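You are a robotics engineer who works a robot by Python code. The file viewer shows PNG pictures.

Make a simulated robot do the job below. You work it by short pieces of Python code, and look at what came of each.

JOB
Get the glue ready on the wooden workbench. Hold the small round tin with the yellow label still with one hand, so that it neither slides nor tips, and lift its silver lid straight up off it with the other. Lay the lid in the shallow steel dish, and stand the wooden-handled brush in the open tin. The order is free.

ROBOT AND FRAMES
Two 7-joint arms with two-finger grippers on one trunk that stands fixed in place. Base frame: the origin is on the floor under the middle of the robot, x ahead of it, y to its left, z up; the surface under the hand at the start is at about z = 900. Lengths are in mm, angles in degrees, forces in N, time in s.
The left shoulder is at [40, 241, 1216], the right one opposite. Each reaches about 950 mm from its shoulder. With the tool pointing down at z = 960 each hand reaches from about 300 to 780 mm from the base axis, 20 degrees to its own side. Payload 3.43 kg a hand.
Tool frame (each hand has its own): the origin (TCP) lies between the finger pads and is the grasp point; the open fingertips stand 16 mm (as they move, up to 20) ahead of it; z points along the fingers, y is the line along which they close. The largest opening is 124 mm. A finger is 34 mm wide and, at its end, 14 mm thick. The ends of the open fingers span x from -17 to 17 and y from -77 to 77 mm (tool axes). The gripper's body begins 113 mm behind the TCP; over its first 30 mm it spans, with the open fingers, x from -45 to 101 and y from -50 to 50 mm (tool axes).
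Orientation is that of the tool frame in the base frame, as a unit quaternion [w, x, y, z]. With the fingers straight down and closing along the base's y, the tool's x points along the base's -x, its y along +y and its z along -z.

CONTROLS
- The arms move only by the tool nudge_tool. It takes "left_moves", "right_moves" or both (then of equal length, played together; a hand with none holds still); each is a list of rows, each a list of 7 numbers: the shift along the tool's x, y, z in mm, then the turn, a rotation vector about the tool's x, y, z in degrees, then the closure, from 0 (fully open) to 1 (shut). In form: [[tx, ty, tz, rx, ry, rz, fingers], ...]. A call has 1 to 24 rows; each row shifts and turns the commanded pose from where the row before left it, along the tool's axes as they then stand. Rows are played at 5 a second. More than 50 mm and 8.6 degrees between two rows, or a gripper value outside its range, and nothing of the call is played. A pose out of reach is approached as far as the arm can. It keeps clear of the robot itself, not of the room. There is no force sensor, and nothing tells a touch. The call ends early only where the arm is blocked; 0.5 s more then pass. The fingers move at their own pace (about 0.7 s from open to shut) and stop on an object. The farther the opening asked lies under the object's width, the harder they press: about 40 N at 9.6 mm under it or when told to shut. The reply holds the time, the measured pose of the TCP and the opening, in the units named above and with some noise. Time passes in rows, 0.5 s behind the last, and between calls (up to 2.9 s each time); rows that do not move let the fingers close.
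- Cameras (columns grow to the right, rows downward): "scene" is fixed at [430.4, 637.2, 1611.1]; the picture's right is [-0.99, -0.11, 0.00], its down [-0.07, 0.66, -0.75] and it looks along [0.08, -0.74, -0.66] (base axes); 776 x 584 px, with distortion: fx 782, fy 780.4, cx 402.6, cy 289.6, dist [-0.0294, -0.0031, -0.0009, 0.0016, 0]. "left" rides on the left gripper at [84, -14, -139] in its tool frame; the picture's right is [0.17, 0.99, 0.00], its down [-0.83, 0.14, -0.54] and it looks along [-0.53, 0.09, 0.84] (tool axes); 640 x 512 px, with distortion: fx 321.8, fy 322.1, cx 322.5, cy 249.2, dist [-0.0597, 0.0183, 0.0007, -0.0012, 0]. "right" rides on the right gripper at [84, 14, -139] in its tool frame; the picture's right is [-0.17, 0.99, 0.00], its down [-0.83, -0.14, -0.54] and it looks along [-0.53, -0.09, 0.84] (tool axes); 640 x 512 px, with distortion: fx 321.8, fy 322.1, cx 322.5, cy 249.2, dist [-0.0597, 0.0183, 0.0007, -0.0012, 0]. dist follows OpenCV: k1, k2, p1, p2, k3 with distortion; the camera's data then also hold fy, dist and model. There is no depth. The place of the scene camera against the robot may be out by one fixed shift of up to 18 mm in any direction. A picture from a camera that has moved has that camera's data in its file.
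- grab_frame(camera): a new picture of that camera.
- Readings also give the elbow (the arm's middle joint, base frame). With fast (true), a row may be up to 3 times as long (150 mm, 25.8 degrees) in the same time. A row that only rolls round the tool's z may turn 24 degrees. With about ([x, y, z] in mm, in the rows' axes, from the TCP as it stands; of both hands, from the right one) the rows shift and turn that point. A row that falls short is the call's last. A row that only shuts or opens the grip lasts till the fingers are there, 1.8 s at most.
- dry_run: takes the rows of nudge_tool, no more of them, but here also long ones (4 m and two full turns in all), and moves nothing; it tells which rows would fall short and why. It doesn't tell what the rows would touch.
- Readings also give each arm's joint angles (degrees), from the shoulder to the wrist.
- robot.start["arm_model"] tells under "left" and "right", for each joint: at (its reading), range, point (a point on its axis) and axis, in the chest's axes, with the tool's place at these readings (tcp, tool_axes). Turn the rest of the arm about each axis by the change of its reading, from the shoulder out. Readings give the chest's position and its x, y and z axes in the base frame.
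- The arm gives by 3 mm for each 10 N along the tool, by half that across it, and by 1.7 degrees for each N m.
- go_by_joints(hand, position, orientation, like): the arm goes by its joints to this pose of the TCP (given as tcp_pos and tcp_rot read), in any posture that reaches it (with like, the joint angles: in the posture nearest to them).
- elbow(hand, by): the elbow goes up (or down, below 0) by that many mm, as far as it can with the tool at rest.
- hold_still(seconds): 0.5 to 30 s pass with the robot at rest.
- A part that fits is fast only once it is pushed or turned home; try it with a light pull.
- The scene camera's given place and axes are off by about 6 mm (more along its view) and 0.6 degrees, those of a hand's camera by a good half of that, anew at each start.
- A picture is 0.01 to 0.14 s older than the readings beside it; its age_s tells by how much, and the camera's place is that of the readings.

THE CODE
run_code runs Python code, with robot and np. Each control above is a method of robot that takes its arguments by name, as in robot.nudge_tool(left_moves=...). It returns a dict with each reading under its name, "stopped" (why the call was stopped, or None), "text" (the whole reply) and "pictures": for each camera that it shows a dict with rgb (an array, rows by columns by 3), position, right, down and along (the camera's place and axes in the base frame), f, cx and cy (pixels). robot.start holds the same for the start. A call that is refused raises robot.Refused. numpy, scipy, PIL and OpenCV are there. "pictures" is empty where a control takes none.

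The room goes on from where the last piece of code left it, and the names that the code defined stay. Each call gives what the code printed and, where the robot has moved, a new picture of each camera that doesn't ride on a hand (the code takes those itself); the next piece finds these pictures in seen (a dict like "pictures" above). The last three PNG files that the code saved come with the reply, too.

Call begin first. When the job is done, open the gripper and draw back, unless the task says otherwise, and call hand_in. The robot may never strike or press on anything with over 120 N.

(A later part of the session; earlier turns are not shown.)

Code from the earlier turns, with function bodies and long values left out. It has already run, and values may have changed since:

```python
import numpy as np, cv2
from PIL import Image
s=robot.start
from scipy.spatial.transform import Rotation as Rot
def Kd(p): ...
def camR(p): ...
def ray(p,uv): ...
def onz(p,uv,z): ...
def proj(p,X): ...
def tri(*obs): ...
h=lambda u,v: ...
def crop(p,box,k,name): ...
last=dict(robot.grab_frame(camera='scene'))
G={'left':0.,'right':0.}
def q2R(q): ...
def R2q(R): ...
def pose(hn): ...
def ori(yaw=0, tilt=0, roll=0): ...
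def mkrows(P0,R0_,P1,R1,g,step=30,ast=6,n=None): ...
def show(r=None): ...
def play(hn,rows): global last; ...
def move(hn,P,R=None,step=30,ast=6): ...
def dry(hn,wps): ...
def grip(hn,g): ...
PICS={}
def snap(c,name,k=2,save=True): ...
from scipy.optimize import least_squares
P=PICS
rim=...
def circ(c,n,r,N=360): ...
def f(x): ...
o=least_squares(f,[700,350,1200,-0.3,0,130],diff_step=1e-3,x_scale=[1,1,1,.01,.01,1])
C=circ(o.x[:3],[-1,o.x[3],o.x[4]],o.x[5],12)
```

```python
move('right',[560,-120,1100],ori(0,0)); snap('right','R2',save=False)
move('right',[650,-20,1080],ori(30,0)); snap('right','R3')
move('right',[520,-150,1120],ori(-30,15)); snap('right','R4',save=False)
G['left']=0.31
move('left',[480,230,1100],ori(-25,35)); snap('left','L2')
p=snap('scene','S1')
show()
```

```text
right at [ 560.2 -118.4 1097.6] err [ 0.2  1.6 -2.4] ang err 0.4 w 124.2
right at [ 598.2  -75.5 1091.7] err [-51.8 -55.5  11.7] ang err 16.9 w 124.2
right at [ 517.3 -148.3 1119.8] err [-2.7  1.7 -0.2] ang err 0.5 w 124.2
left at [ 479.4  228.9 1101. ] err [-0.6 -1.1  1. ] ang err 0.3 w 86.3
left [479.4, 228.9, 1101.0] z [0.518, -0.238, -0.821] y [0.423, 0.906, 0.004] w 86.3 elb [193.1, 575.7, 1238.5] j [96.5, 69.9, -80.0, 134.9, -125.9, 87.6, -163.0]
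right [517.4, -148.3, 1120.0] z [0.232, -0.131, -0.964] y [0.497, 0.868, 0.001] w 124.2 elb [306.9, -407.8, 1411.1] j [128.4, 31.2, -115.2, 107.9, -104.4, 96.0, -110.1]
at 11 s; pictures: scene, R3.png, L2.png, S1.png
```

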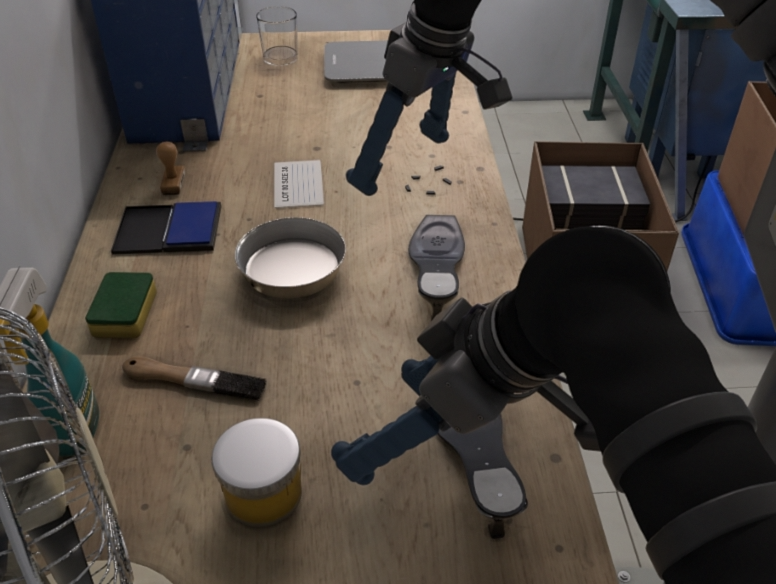

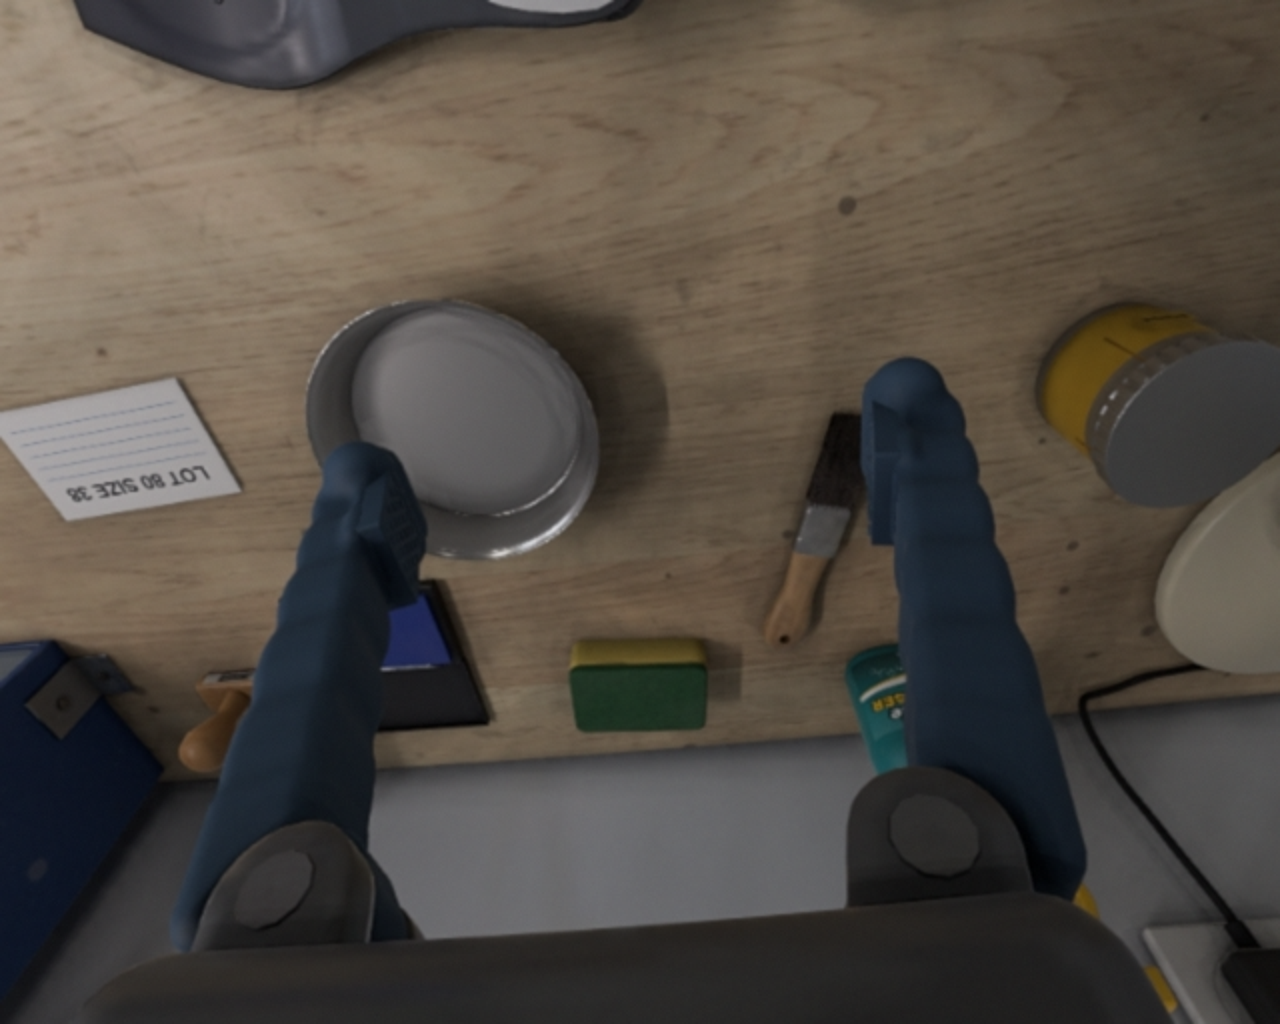

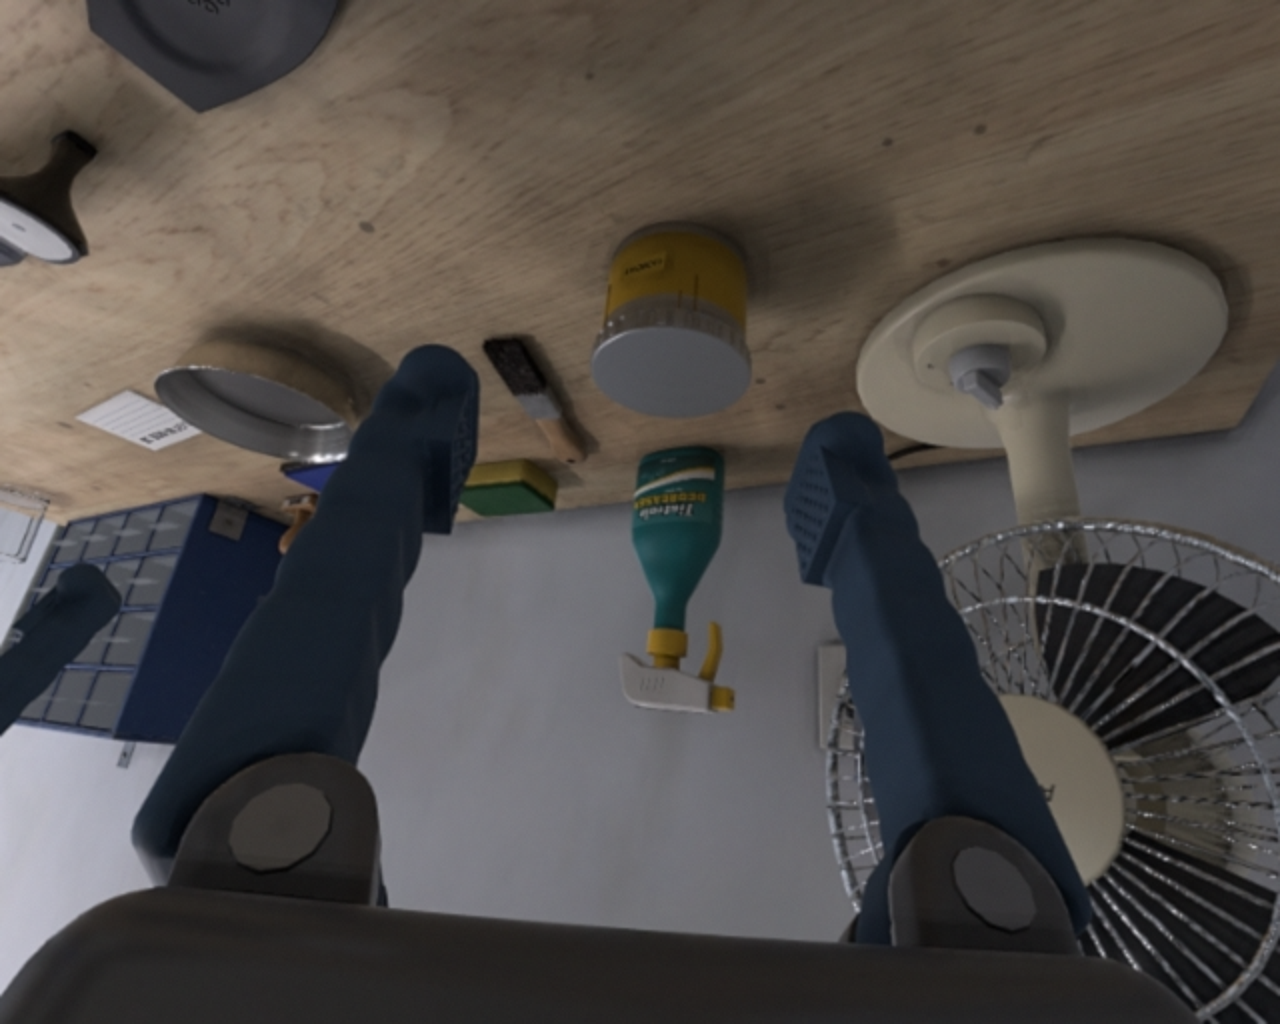

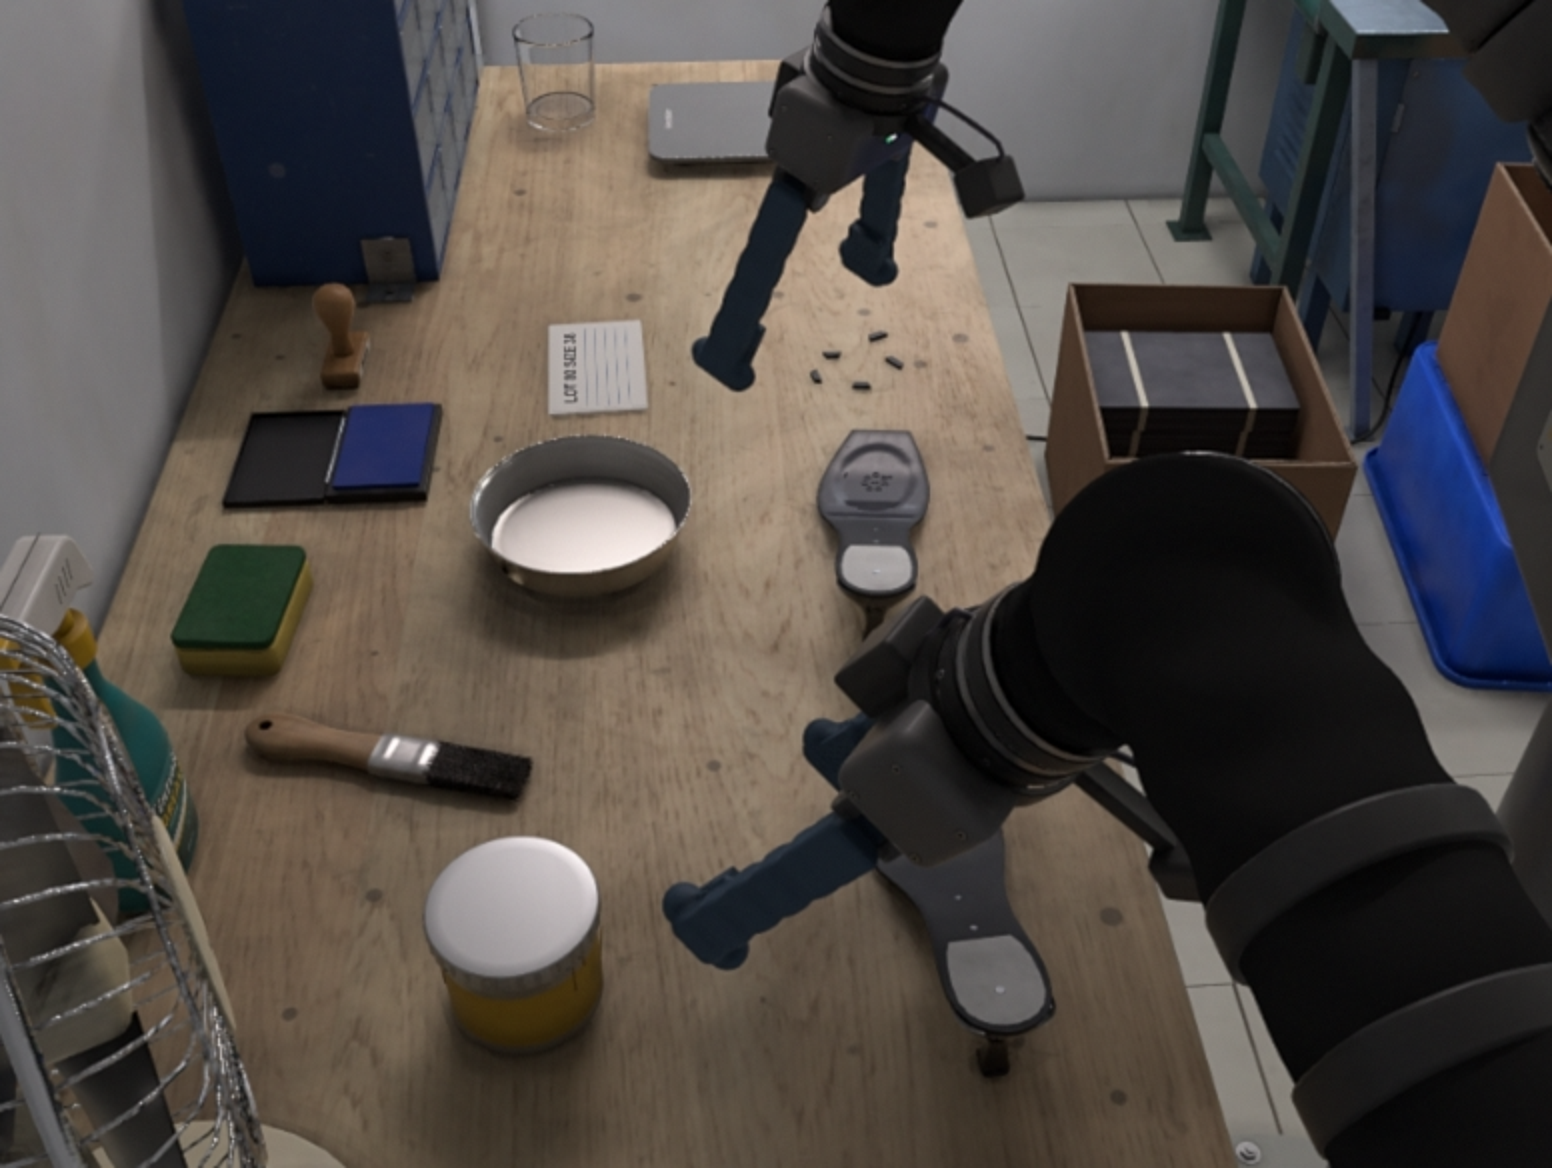

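```python
AM=s['arm_model'];CH=np.array([0,0,1216.])
def fk(hn,q,full=False):
    m=AM[hn];R=np.eye(3);t=np.zeros(3);pts=[]
    for i in range(7):
        p=np.array(m['point'][i]);a=np.array(m['axis'][i]);a=a/np.linalg.norm(a)
        pts.append(R@p+t+CH)
        Ri=Rot.from_rotvec(a*np.radians(q[i]-m['at'][i])).as_matrix()
        t=R@(p-Ri@p)+t;R=R@Ri
    Pp=R@np.array(m['tcp'])+t+CH;Rt=R@np.array(m['tool_axes']).T
    return (Pp,Rt,pts) if full else (Pp,Rt)
for hn in('left','right'):
    a,b,pts=fk(hn,last[hn+'_joint angles'],True);print(a,pose(hn)[0],np.degrees(Rot.from_matrix(b.T@pose(hn)[1]).magnitude()),np.array(pts))
ims=[]
for g in (0,0.31,0.6,0.9):
    grip('left',g);p=snap('left','g%d'%(g*100),save=False)
    ims.append(cv2.resize(p['rgb'][150:330,140:500],None,fx=3,fy=3,interpolation=cv2.INTER_CUBIC))
im=np.vstack([np.hstack(ims[:2]),np.hstack(ims[2:])]).astype(float)
Image.fromarray((255*(im/255)**0.6).astype(np.uint8)).save('a.png')
grip('left',0.31)
```

```text
[ 479.6  229.4 1101.1] [ 479.4  228.9 1101. ] 0.13088573643062357 [[  40.   168.3 1216. ]
 [  40.   241.2 1216. ]
 [  77.5  344.5 1220.3]
 [ 193.1  574.6 1238.9]
 [ 262.7  491.8 1263.9]
 [ 352.2  287.6 1302.1]
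 [ 380.8  274.6 1257. ]]
[ 519.5 -148.5 1120.7] [ 517.4 -148.3 1120. ] 0.10390473639395295 [[  40.  -168.4 1216. ]
 [  40.  -241.3 1216. ]
 [ 113.7 -298.1 1274.4]
 [ 305.2 -406.8 1409.3]
 [ 373.3 -319.5 1403. ]
 [ 462.8 -116.8 1356.9]
 [ 475.4 -123.9 1303.9]]
left w 124.0
left w 85.9
left w 50.0
left w 12.1
left w 85.9
at 16 s; pictures: scene
```

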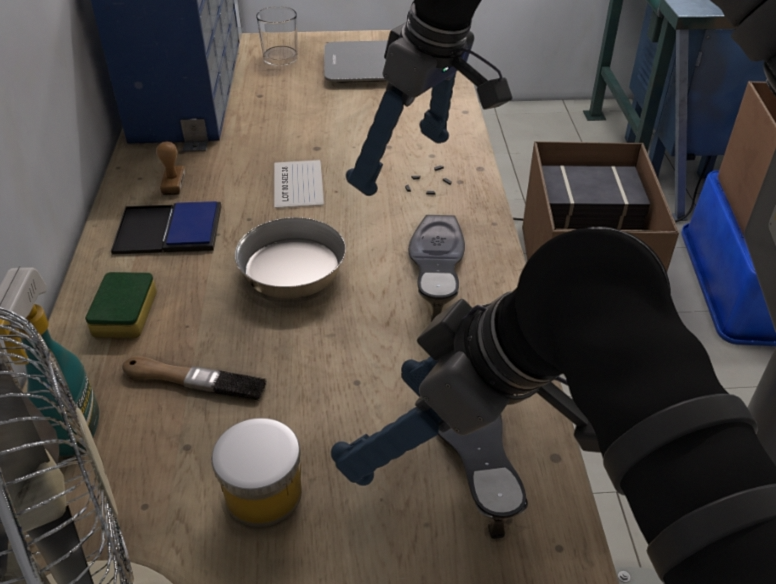

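View /workdir/runs/start0/a.png

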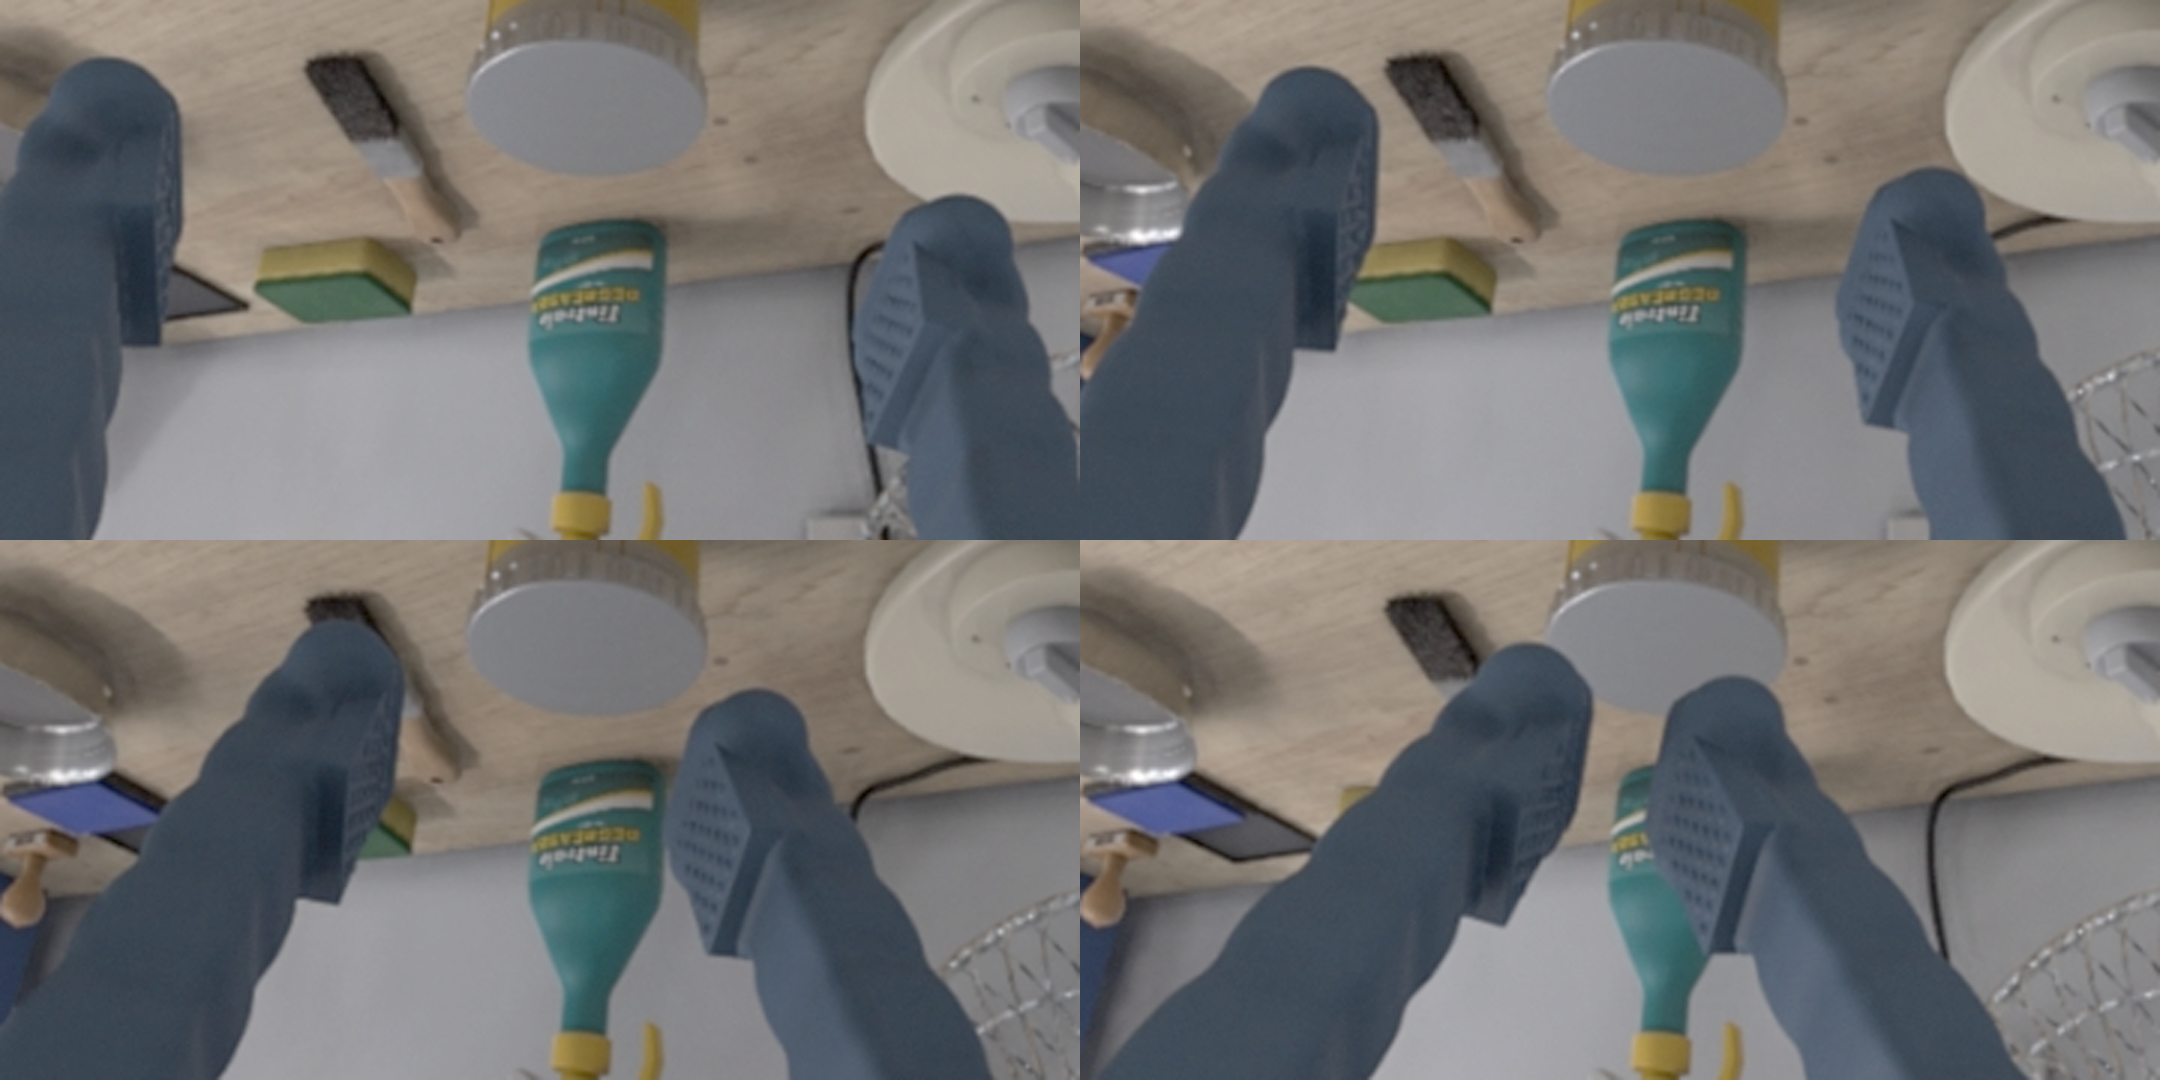

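```python
def toolray(p,uv):
    o,v=ray(p,uv);T,R=p['tcp'];return R.T@(o-T),R.T@v
for nm,cs in dict(g0=[(918,243),(930,322),(868,443)],g31=[(815,222),(838,305),(787,424)],g60=[(718,205),(752,288),(708,413)],g90=[(620,195),(664,283),(628,411)]).items():
    out=[]
    for c,x in zip(cs,(14,14,-14)):
        o,v=toolray(P[nm],(140+(c[0]-1)/3,150+(c[1]-1)/3));out.append(o+v*(x-o[0])/v[0])
    print(nm,*out)
# rectified table views
XS=np.arange(280,900,1.);YS=np.arange(-450,460,1.)
def rect(p,z=900,XS=XS,YS=YS):
    X,Y=np.meshgrid(XS,YS,indexing='ij');W=np.stack([X,Y,np.full_like(X,z)],-1).reshape(-1,3)
    Xc=(W-p['position'])@camR(p);K,d=Kd(p)
    x=Xc[:,0]/Xc[:,2];y=Xc[:,1]/Xc[:,2];r2=x*x+y*y;k=1+d[0]*r2+d[1]*r2*r2
    u=K[0,0]*(x*k+2*d[2]*x*y+d[3]*(r2+2*x*x))+K[0,2];v=K[1,1]*(y*k+d[2]*(r2+2*y*y)+2*d[3]*x*y)+K[1,2]
    u[(Xc[:,2]<10)|(r2>2.5)]=-99
    return cv2.remap(p['rgb'],u.reshape(X.shape).astype(np.float32),v.reshape(X.shape).astype(np.float32),cv2.INTER_CUBIC)
names=['S0','L0','L1','L2','R0','R1','R2','R3','R4']
RI={n:rect(P[n]) for n in names}
Image.fromarray(np.vstack([np.hstack([RI[n][::-1,::-1] for n in names[i:i+3]]) for i in (0,3,6)])).resize((2000,1363)).save('a.png')
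```

```text
g0 [14.  64.7  7.4] [ 14.   57.5 -19. ] [-14.   59.  -14.5]
g31 [14. 46.  9.] [ 14.   42.9 -18.2] [-14.   44.9 -12.4]
g60 [14.  28.7  9.8] [ 14.   29.9 -16.9] [-14.   31.1 -12.2]
g90 [14.  11.4  7.9] [ 14.   16.2 -19. ] [-14.   17.2 -14.3]
at 16 s; pictures: a.png
```

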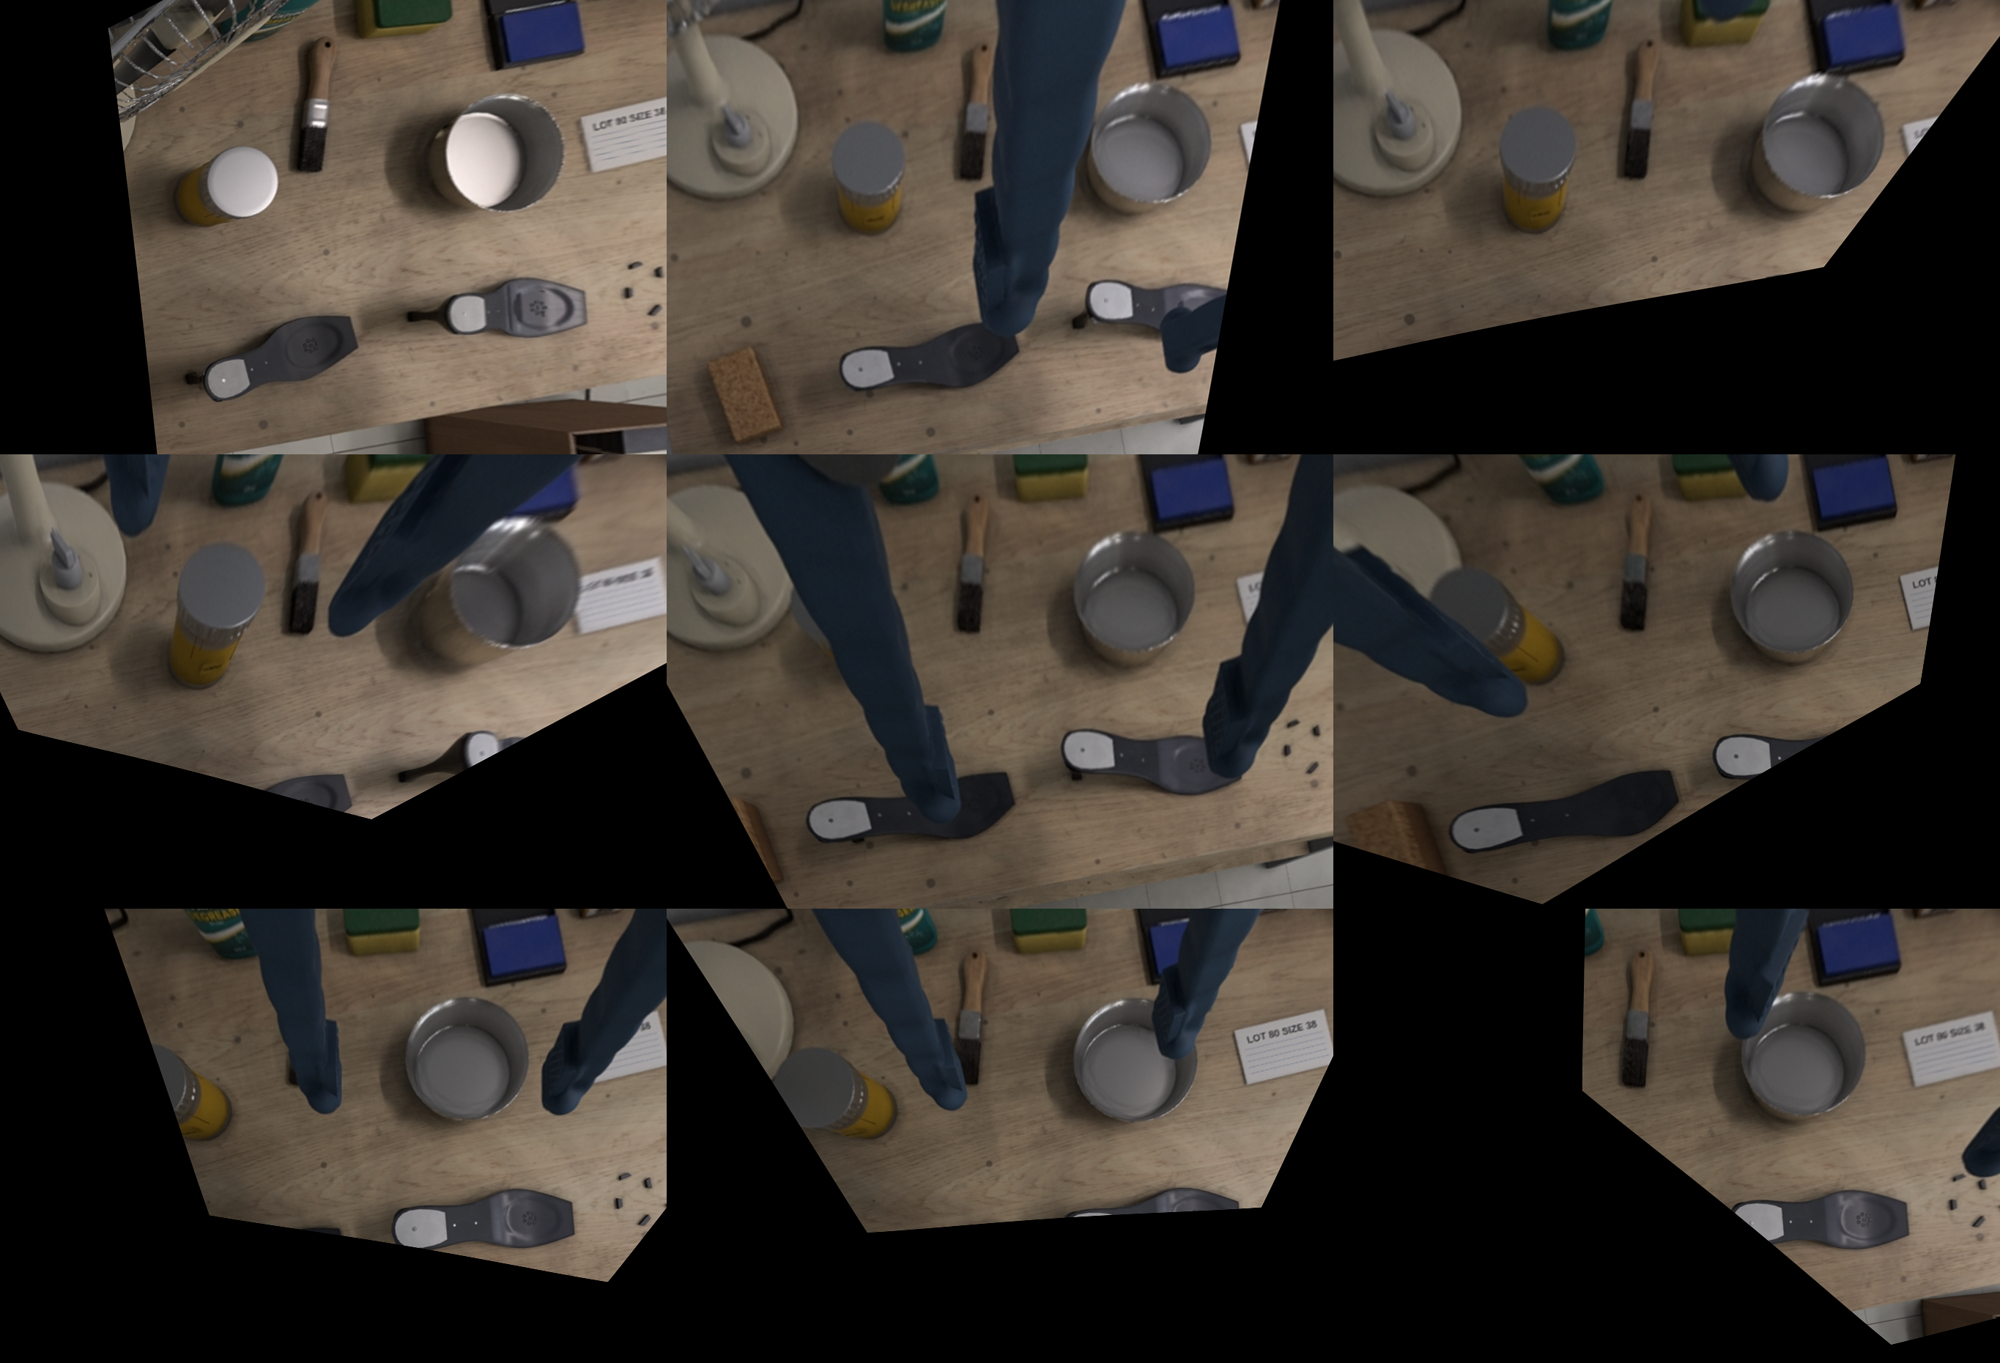

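```python
from scipy import ndimage as ndi
def prep(im):
    f=im.astype(np.float32);r,g,b=[cv2.GaussianBlur(f[...,i],(0,0),2) for i in range(3)]
    wood=(r>55)&(r/(b+1)>1.13)&(r/(b+1)<1.75)&(g/(r+1)>0.74)&(g/(r+1)<0.93)
    wood=ndi.binary_closing(wood,iterations=4)
    X,Y=np.meshgrid(XS,YS,indexing='ij')
    wood&=(np.hypot(X-718,Y-380)>115)&(np.hypot(X-670,Y+175)>100)&(np.hypot(X-625,Y-181)>55)&(X>290-0.14*(Y-100))
    wood=ndi.binary_erosion(wood,iterations=5)
    l=np.log(f.mean(2)+5);return cv2.GaussianBlur(l,(0,0),1.2)-cv2.GaussianBlur(l,(0,0),5),wood
def matches(names,PP,z=900,sr=16,hw=22):
    D={n:prep(rect(PP[n],z)) for n in names};M=[]
    for ia,a in enumerate(names):
        for b in names[ia+1:]:
            A,ma=D[a];B,mb=D[b]
            for i in range(hw+sr,len(XS)-hw-sr-1,30):
                for j in range(hw+sr,len(YS)-hw-sr-1,30):
                    if not ma[i-hw:i+hw+1,j-hw:j+hw+1].all() or not mb[i-hw:i+hw+1,j-hw:j+hw+1].all(): continue
                    c=cv2.matchTemplate(B[i-hw-sr:i+hw+sr+1,j-hw-sr:j+hw+sr+1],A[i-hw:i+hw+1,j-hw:j+hw+1],cv2.TM_CCOEFF_NORMED)
                    u,v=np.unravel_index(c.argmax(),c.shape)
                    if c[u,v]<0.6 or min(u,v)==0 or max(u,v)==2*sr: continue
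                    du=0.5*(c[u-1,v]-c[u+1,v])/(c[u-1,v]-2*c[u,v]+c[u+1,v]);dv=0.5*(c[u,v-1]-c[u,v+1])/(c[u,v-1]-2*c[u,v]+c[u,v+1])
                    M.append((a,b,proj(PP[a],[XS[i],YS[j],z])[0],proj(PP[b],[XS[i]+u+du-sr,YS[j]+v+dv-sr,z])[0]))
    return M
CAL={c:np.zeros(6) for c in('scene','left','right')}
def cal(p,x=None,e=None):
    x=CAL[p['cam']] if x is None else x
    if e is not None: x=x+e
    R=camR(p);q=dict(p);q['position']=p['position']+R@x[:3];R2=R@Rot.from_rotvec(np.radians(x[3:])).as_matrix()
    q['right'],q['down'],q['along']=R2.T;return q
def nrm(p,uv):
    K,d=Kd(p);n=cv2.undistortPointsIter(np.array(uv,float)[:,None],K,d,None,None,(3,100,1e-9))[:,0] if hasattr(cv2,'undistortPointsIter') else cv2.undistortPoints(np.array(uv,float)[:,None],K,d)[:,0];return np.c_[n,np.ones(len(n))]
def solve(names,M):
    pr={}
    for a,b,ua,ub in M: pr.setdefault((a,b),[]).append((ua,ub))
    pr={k:(nrm(P[k[0]],[x[0] for x in v]),nrm(P[k[1]],[x[1] for x in v])) for k,v in pr.items()}
    ci={'scene':0,'left':6,'right':12}
    def cams(x): return {n:cal(P[n],x[ci[P[n]['cam']]:ci[P[n]['cam']]+6],x[19+6*i:25+6*i]) for i,n in enumerate(names)}
    def f(x,sep=False):
        C=cams(x);res=[]
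        def hit(c,n):
            v=n@camR(c).T;return (c['position']+v*((x[18]-c['position'][2])/v[:,2])[:,None])[:,:2]
        for (a,b),(na,nb) in pr.items(): res.append((hit(C[a],na)-hit(C[b],nb)).ravel())
        res=np.concatenate(res)
        if sep: return res
        pri=np.r_[x[:3]/10,x[3:6]/.5,x[6:9]/2.5,x[9:12]/.3,x[12:15]/2.5,x[15:18]/.3,(x[19:].reshape(-1,6)/[.5,.5,.5,.1,.1,.1]).ravel()]
        return np.r_[np.sign(res)*np.sqrt(np.log1p((res/0.7)**2))*0.5,pri]
    x0=np.zeros(19+6*len(names));x0[18]=900
    o=least_squares(f,x0,max_nfev=60);r=f(o.x,True)
    print(len(M),'med',np.median(np.abs(r)),'z',o.x[18]);
    for c,i in ci.items(): CAL[c]=o.x[i:i+6].copy();print(c,CAL[c].round(2).tolist())
    print(o.x[19:].reshape(-1,6).round(2).tolist())
    return cams(o.x),o.x[18]
M=matches(names,P);C,ZT=solve(names,M)
M=matches(names,C,ZT,sr=5);C,ZT=solve(names,M)
```

```text
1321 med 0.13937007308516058 z 899.1383173122472
scene [3.29, 1.48, -6.05, -0.31, -0.04, -0.72]
left [1.24, 3.92, -1.02, 0.01, 0.44, -0.15]
right [4.85, 0.3, -4.3, -0.15, 0.01, -0.25]
[[0.01, 0.0, -0.02, -0.01, -0.0, -0.03], [0.38, 0.53, -0.03, -0.13, 0.08, -0.04], [0.26, -0.09, -0.31, 0.06, 0.02, -0.03], [-0.59, -0.28, 0.29, 0.07, -0.05, 0.05], [0.19, 0.26, 0.49, 0.02, 0.05, -0.03], [-0.04, -0.04, -0.5, -0.1, -0.01, -0.0], [0.21, 0.15, -0.43, -0.01, -0.03, 0.0], [-0.33, -0.22, 0.09, 0.05, -0.04, -0.03], [0.17, -0.15, 0.17, 0.02, 0.03, 0.03]]
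1282 med 0.07926678796684428 z 899.259970685796
scene [3.24, 1.71, -5.9, -0.3, -0.03, -0.7]
left [1.41, 3.87, -1.0, 0.0, 0.41, -0.15]
right [5.02, 0.26, -4.46, -0.15, -0.02, -0.24]
[[0.01, 0.0, -0.01, -0.01, -0.0, -0.03], [0.51, 0.52, -0.02, -0.13, 0.08, -0.04], [0.22, -0.14, -0.35, 0.05, 0.02, -0.02], [-0.67, -0.23, 0.32, 0.08, -0.05, 0.04], [0.26, 0.28, 0.45, 0.02, 0.05, -0.02], [-0.17, 0.04, -0.58, -0.1, 0.01, 0.0], [0.21, 0.07, -0.39, -0.02, -0.03, 0.0], [-0.31, -0.17, 0.13, 0.07, -0.05, -0.04], [0.21, -0.21, 0.21, 0.01, 0.02, 0.03]]
at 16 s; pictures: none, as the robot has not moved
```

```python
def samp(p,U):
    f=cv2.GaussianBlur(p['rgb'].astype(np.float32),(0,0),0.6)
    return np.stack([ndi.map_coordinates(f[...,i],[U[:,1],U[:,0]],order=1,mode='nearest') for i in range(3)],-1)
def hc(x,y,z,r,N=120):
    t=np.linspace(0,2*np.pi,N,endpoint=False);return np.c_[x+r*np.cos(t),y+r*np.sin(t),np.full(N,z)]
def edgefit(views,x0,sr=3.,it=3,thr=6):
    x=np.array(x0,float)
    for _ in range(it):
        obs=[]
        for p in views:
            U=proj(p,hc(*x));T=np.roll(U,-1,0)-np.roll(U,1,0);Nn=np.c_[T[:,1],-T[:,0]];Nn/=np.linalg.norm(Nn,axis=1)[:,None]
            ss=np.arange(-sr,sr+.01,.25);V=samp(p,(U[:,None]+ss[None,:,None]*Nn[:,None]).reshape(-1,2)).reshape(len(U),len(ss),3)
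            g=np.linalg.norm(V[:,4:]-V[:,:-4],axis=2);k=g.argmax(1);ok=(g.max(1)>thr)&(k>0)&(k<g.shape[1]-1)&(U[:,0]>3)&(U[:,0]<p['rgb'].shape[1]-4)&(U[:,1]>3)
            obs.append((p,ok,U+ss[k+2][:,None]*Nn,Nn))
        f=lambda x:np.concatenate([((proj(p,hc(*x))-E)*Nn).sum(1)[ok] for p,ok,E,Nn in obs])
        o=least_squares(f,x,loss='cauchy',f_scale=0.4);x=o.x;sr=max(2,sr*0.7)
    print(x,'n',len(o.fun),'med',np.median(np.abs(o.fun)).round(2));return x
def overlay(p,curves,c,half=60,k=6,gam=0.75):
    u=proj(p,c)[0];x0,y0=int(u[0]-half),int(u[1]-half)
    im=np.array(Image.fromarray(p['rgb']).crop((x0,y0,x0+2*half,y0+2*half)).resize((2*half*k,2*half*k),Image.BICUBIC))
    im=(255*(im/255.)**gam).astype(np.uint8)
    for cv,col in zip(curves,[(255,0,0),(0,255,0),(0,128,255),(255,0,255),(255,255,0),(0,255,255)]*3):
        for q in proj(p,cv): cv2.circle(im,(int((q[0]-x0+.5)*k),int((q[1]-y0+.5)*k)),1,col,-1)
    return im
print(tri((C['L0'],h(517,598)),(C['L1'],h(583,267)),(C['S0'],h(513,907)),(C['L2'],h(672,371))))
lid=edgefit([C[n] for n in('S0','L0','L1','L2','R3')],[626,181,966,43],sr=4)
dish=edgefit([C[n] for n in('S0','L0','L1','R0','R1','R2')],[670,-175,938,74],sr=4)
cv_=[hc(*lid,60),hc(lid[0],lid[1],lid[2]-13,lid[3],60),hc(lid[0],lid[1],ZT,lid[3]-1.5,60)]
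Image.fromarray(np.vstack([np.hstack([overlay(C[n],cv_,[lid[0],lid[1],935],70,6) for n in ns]) for ns in(('S0','L1'),('L2','R3'))])).save('a.png')
```

```text
(array([622. , 191.3, 969.2]), array([0.5, 0.7, 0.8, 1.1]))
[622.6 190.6 972.2  43.1] n 525 med 0.26
[ 671.4 -165.1  941.2   74.9] n 671 med 0.33
at 16 s; pictures: a.png
```

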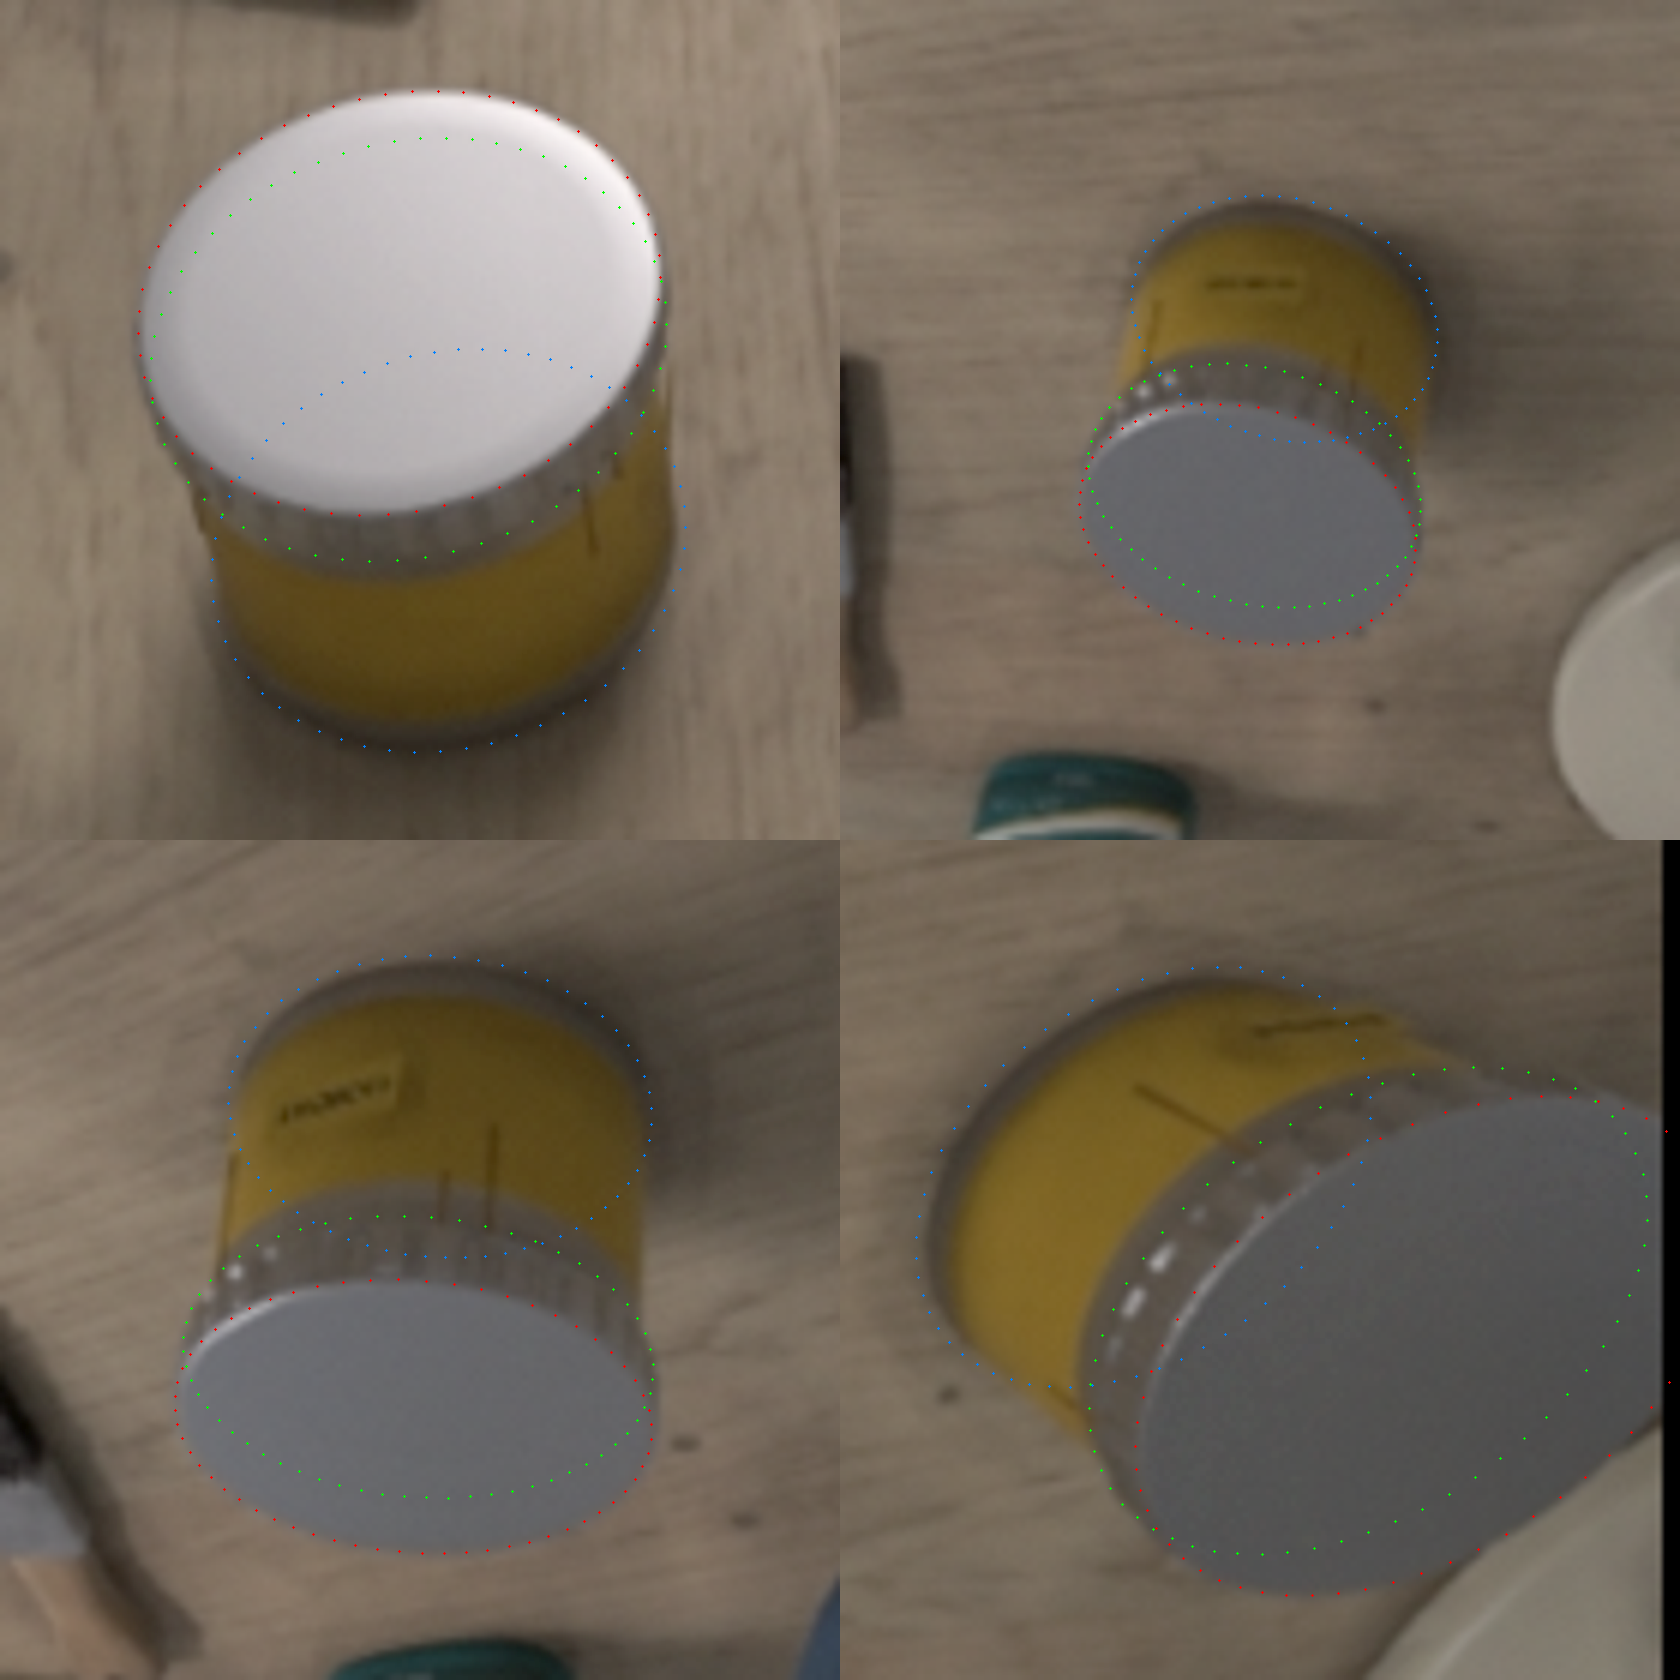

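```python
print('wall floor line',onz(C['L0'],h(1030,0),0),onz(C['L0'],h(950,243),0))
print('bench corners',onz(C['L0'],h(960,257),ZT),onz(C['L0'],h(768,758),ZT))
df=edgefit([C[n] for n in('S0','R0','R1','R2','R3','R4')],[671.4,-165,902,60],sr=3,thr=3)
Image.fromarray(np.hstack([overlay(C[n],[hc(*dish,60),hc(*df,60)],[671,-165,920],90,4) for n in('S0','R2','R4')])).save('a.png')
def ik(hn,Pt,Rt,q0,w=0.02):
    rg=np.array(AM[hn]['range']);q0=np.clip(q0,rg[:,0]+1,rg[:,1]-1)
    def f(q):
        a,b=fk(hn,q);return np.r_[a-Pt,3*Rot.from_matrix(b.T@Rt).as_rotvec(degrees=True),w*(q-q0)]
    o=least_squares(f,q0,bounds=(rg[:,0],rg[:,1]));return o.x,np.linalg.norm(o.fun[:6])
tin=lid[:2].copy()
for yw in(-20,-30,-40):
    q,e=ik('left',np.r_[tin,929],ori(yw,54),last['left_joint angles']);print('L',yw,q,round(e,1),fk('left',q,True)[2][3],fk('left',q,True)[2][5])
    dry('left',[(np.r_[tin,929]-70*ori(yw,54)[:,2],ori(yw,54)),(np.r_[tin,929],ori(yw,54))])
for yw,rl in((60,180),(60,0),(50,180)):
    q0=np.array(last['right_joint angles']);q0[6]=-20 if rl else 160
    q,e=ik('right',np.r_[tin,975],ori(yw,15,rl),q0);print('R',yw,rl,q,round(e,1),fk('right',q,True)[2][3],fk('right',q,True)[2][5])
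```

```text
wall floor line [-188.9  782.7    0. ] [230.4 878.4   0. ]
bench corners [217.5 447.5 899.3] [853.9 575.2 899.3]
[ 669.  -163.4  908.8   59.5] n 440 med 0.49
L -20 [  52.6   55.1  -67.1  115.7 -164.    57.7 -146.4] 5.7 [ 232.6  525.1 1083.9] [ 441.9  264.6 1077.1]
left hand would fall short: row 1, 2 (row 1: joint 5 at its end (1 is at the shoulder); short by 8.0 mm and 1.0 degrees; another posture of the arm reaches the last pose)
L -30 [  62.4   58.9  -79.5  113.2 -152.7   42.6 -148.4] 0.0 [ 233.6  539.  1121.3] [ 451.   289.7 1073. ]
every row is in reach
L -40 [  66.6   60.3  -83.6  108.4 -129.1   32.  -169.2] 0.0 [ 232.8  543.9 1136.5] [ 470.8  318.  1073. ]
every row is in reach
R 60 180 [  96.2  -13.3 -104.7   46.2  -96.5   80.1  -25.3] 0.0 [ 388.3 -127.8 1245.7] [ 590.9  135.7 1211.7]
R 60 0 [  96.2  -13.2 -104.7   46.2  -96.5   80.1  154.7] 0.0 [ 388.4 -128.1 1245.7] [ 590.9  135.6 1211.6]
R 50 180 [  96.8  -13.4 -105.5   48.1  -98.7   79.4  -12.4] 0.0 [ 387.9 -127.3 1249.4] [ 581.9  142.1 1211.7]
at 16 s; pictures: scene
```

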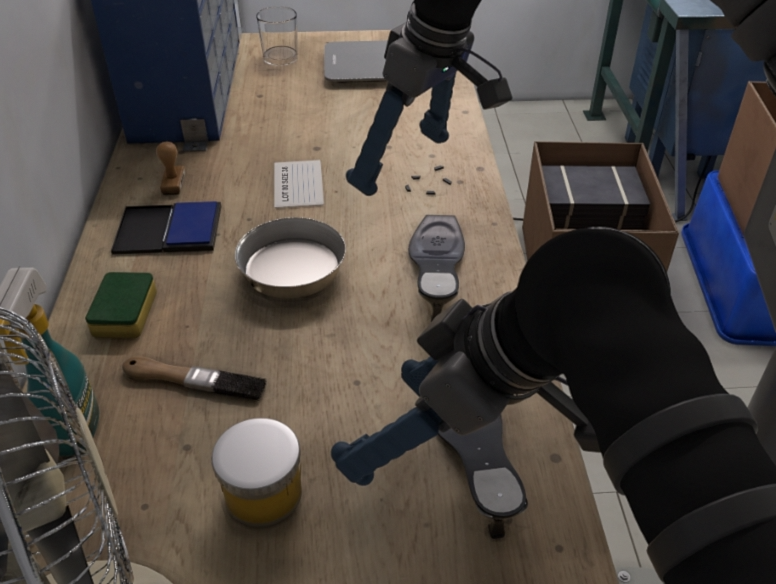

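View /workdir/runs/start0/a.png

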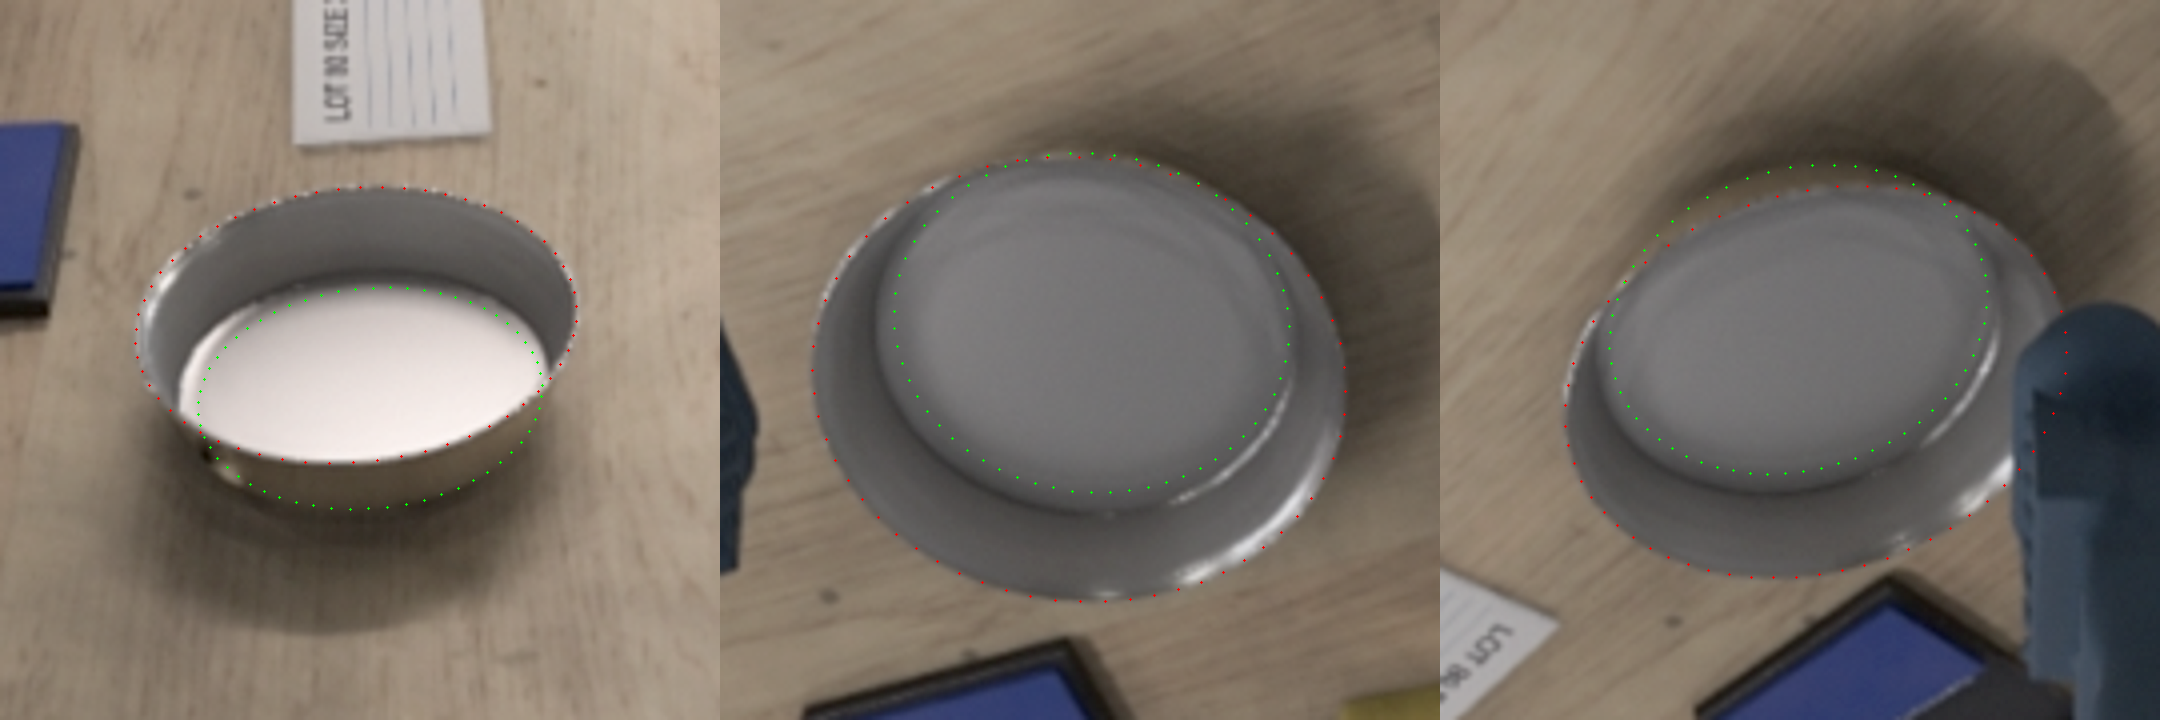

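```python
def go(hn,wps,step=30,ast=6):
    P0,R0_=pose(hn);rows=[]
    for Pw,R in wps:
        rows+=mkrows(P0,R0_,Pw,R,G[hn],step,ast);P0,R0_=np.array(Pw,float),R
    if len(rows)<=24: t=robot.dry_run(**{hn+'_moves':rows})['text']
    else:
        Pa,Ra=pose(hn);rr=[]
        for Pw,R in wps: rr+=mkrows(Pa,Ra,Pw,R,G[hn],n=max(1,20//len(wps)));Pa,Ra=np.array(Pw,float),R
        t=robot.dry_run(**{hn+'_moves':rr})['text']
    if 'every row is in reach' not in t: print('NOT PLAYED:',t);raise RuntimeError('dry')
    ok=play(hn,rows);P2,R2=pose(hn);ae=np.degrees(Rot.from_matrix(R2.T@R0_).magnitude())
    print(hn,'at',P2,'err',P2-P0,'ang err %.1f'%ae,'w',last[hn+'_gripper_width'],'j',last[hn+'_joint angles'])
    if not ok or np.linalg.norm(P2-P0)>8 or ae>4: print(last['text']);raise RuntimeError('short')
RL=ori(-33,54);TL=np.r_[tin,930.]
grip('left',0)
go('left',[(TL-90*RL[:,2]+[0,0,40],RL),(TL-90*RL[:,2],RL)],step=20,ast=4)
go('right',[([530,-100,1120],ori(-120,0)),([560,20,1070],ori(60,30,180))])
p=snap('left','L3');p=snap('right','R5');snap('scene','S2')
```

```text
left w 123.8
left at [563.1 230.2 984. ] err [ 1.5 -0.1  1.1] ang err 0.3 w 123.8 j [72.3, 72.7, -85.8, 124.9, -141.1, 39.4, -153.0]
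right at [ 564.1   18.6 1069.8] err [ 4.1 -1.4 -0.2] ang err 0.3 w 124.2 j [102.7, 29.1, -95.8, 101.2, -104.4, 69.5, -6.0]
at 24 s; pictures: scene, L3.png, R5.png, S2.png
```

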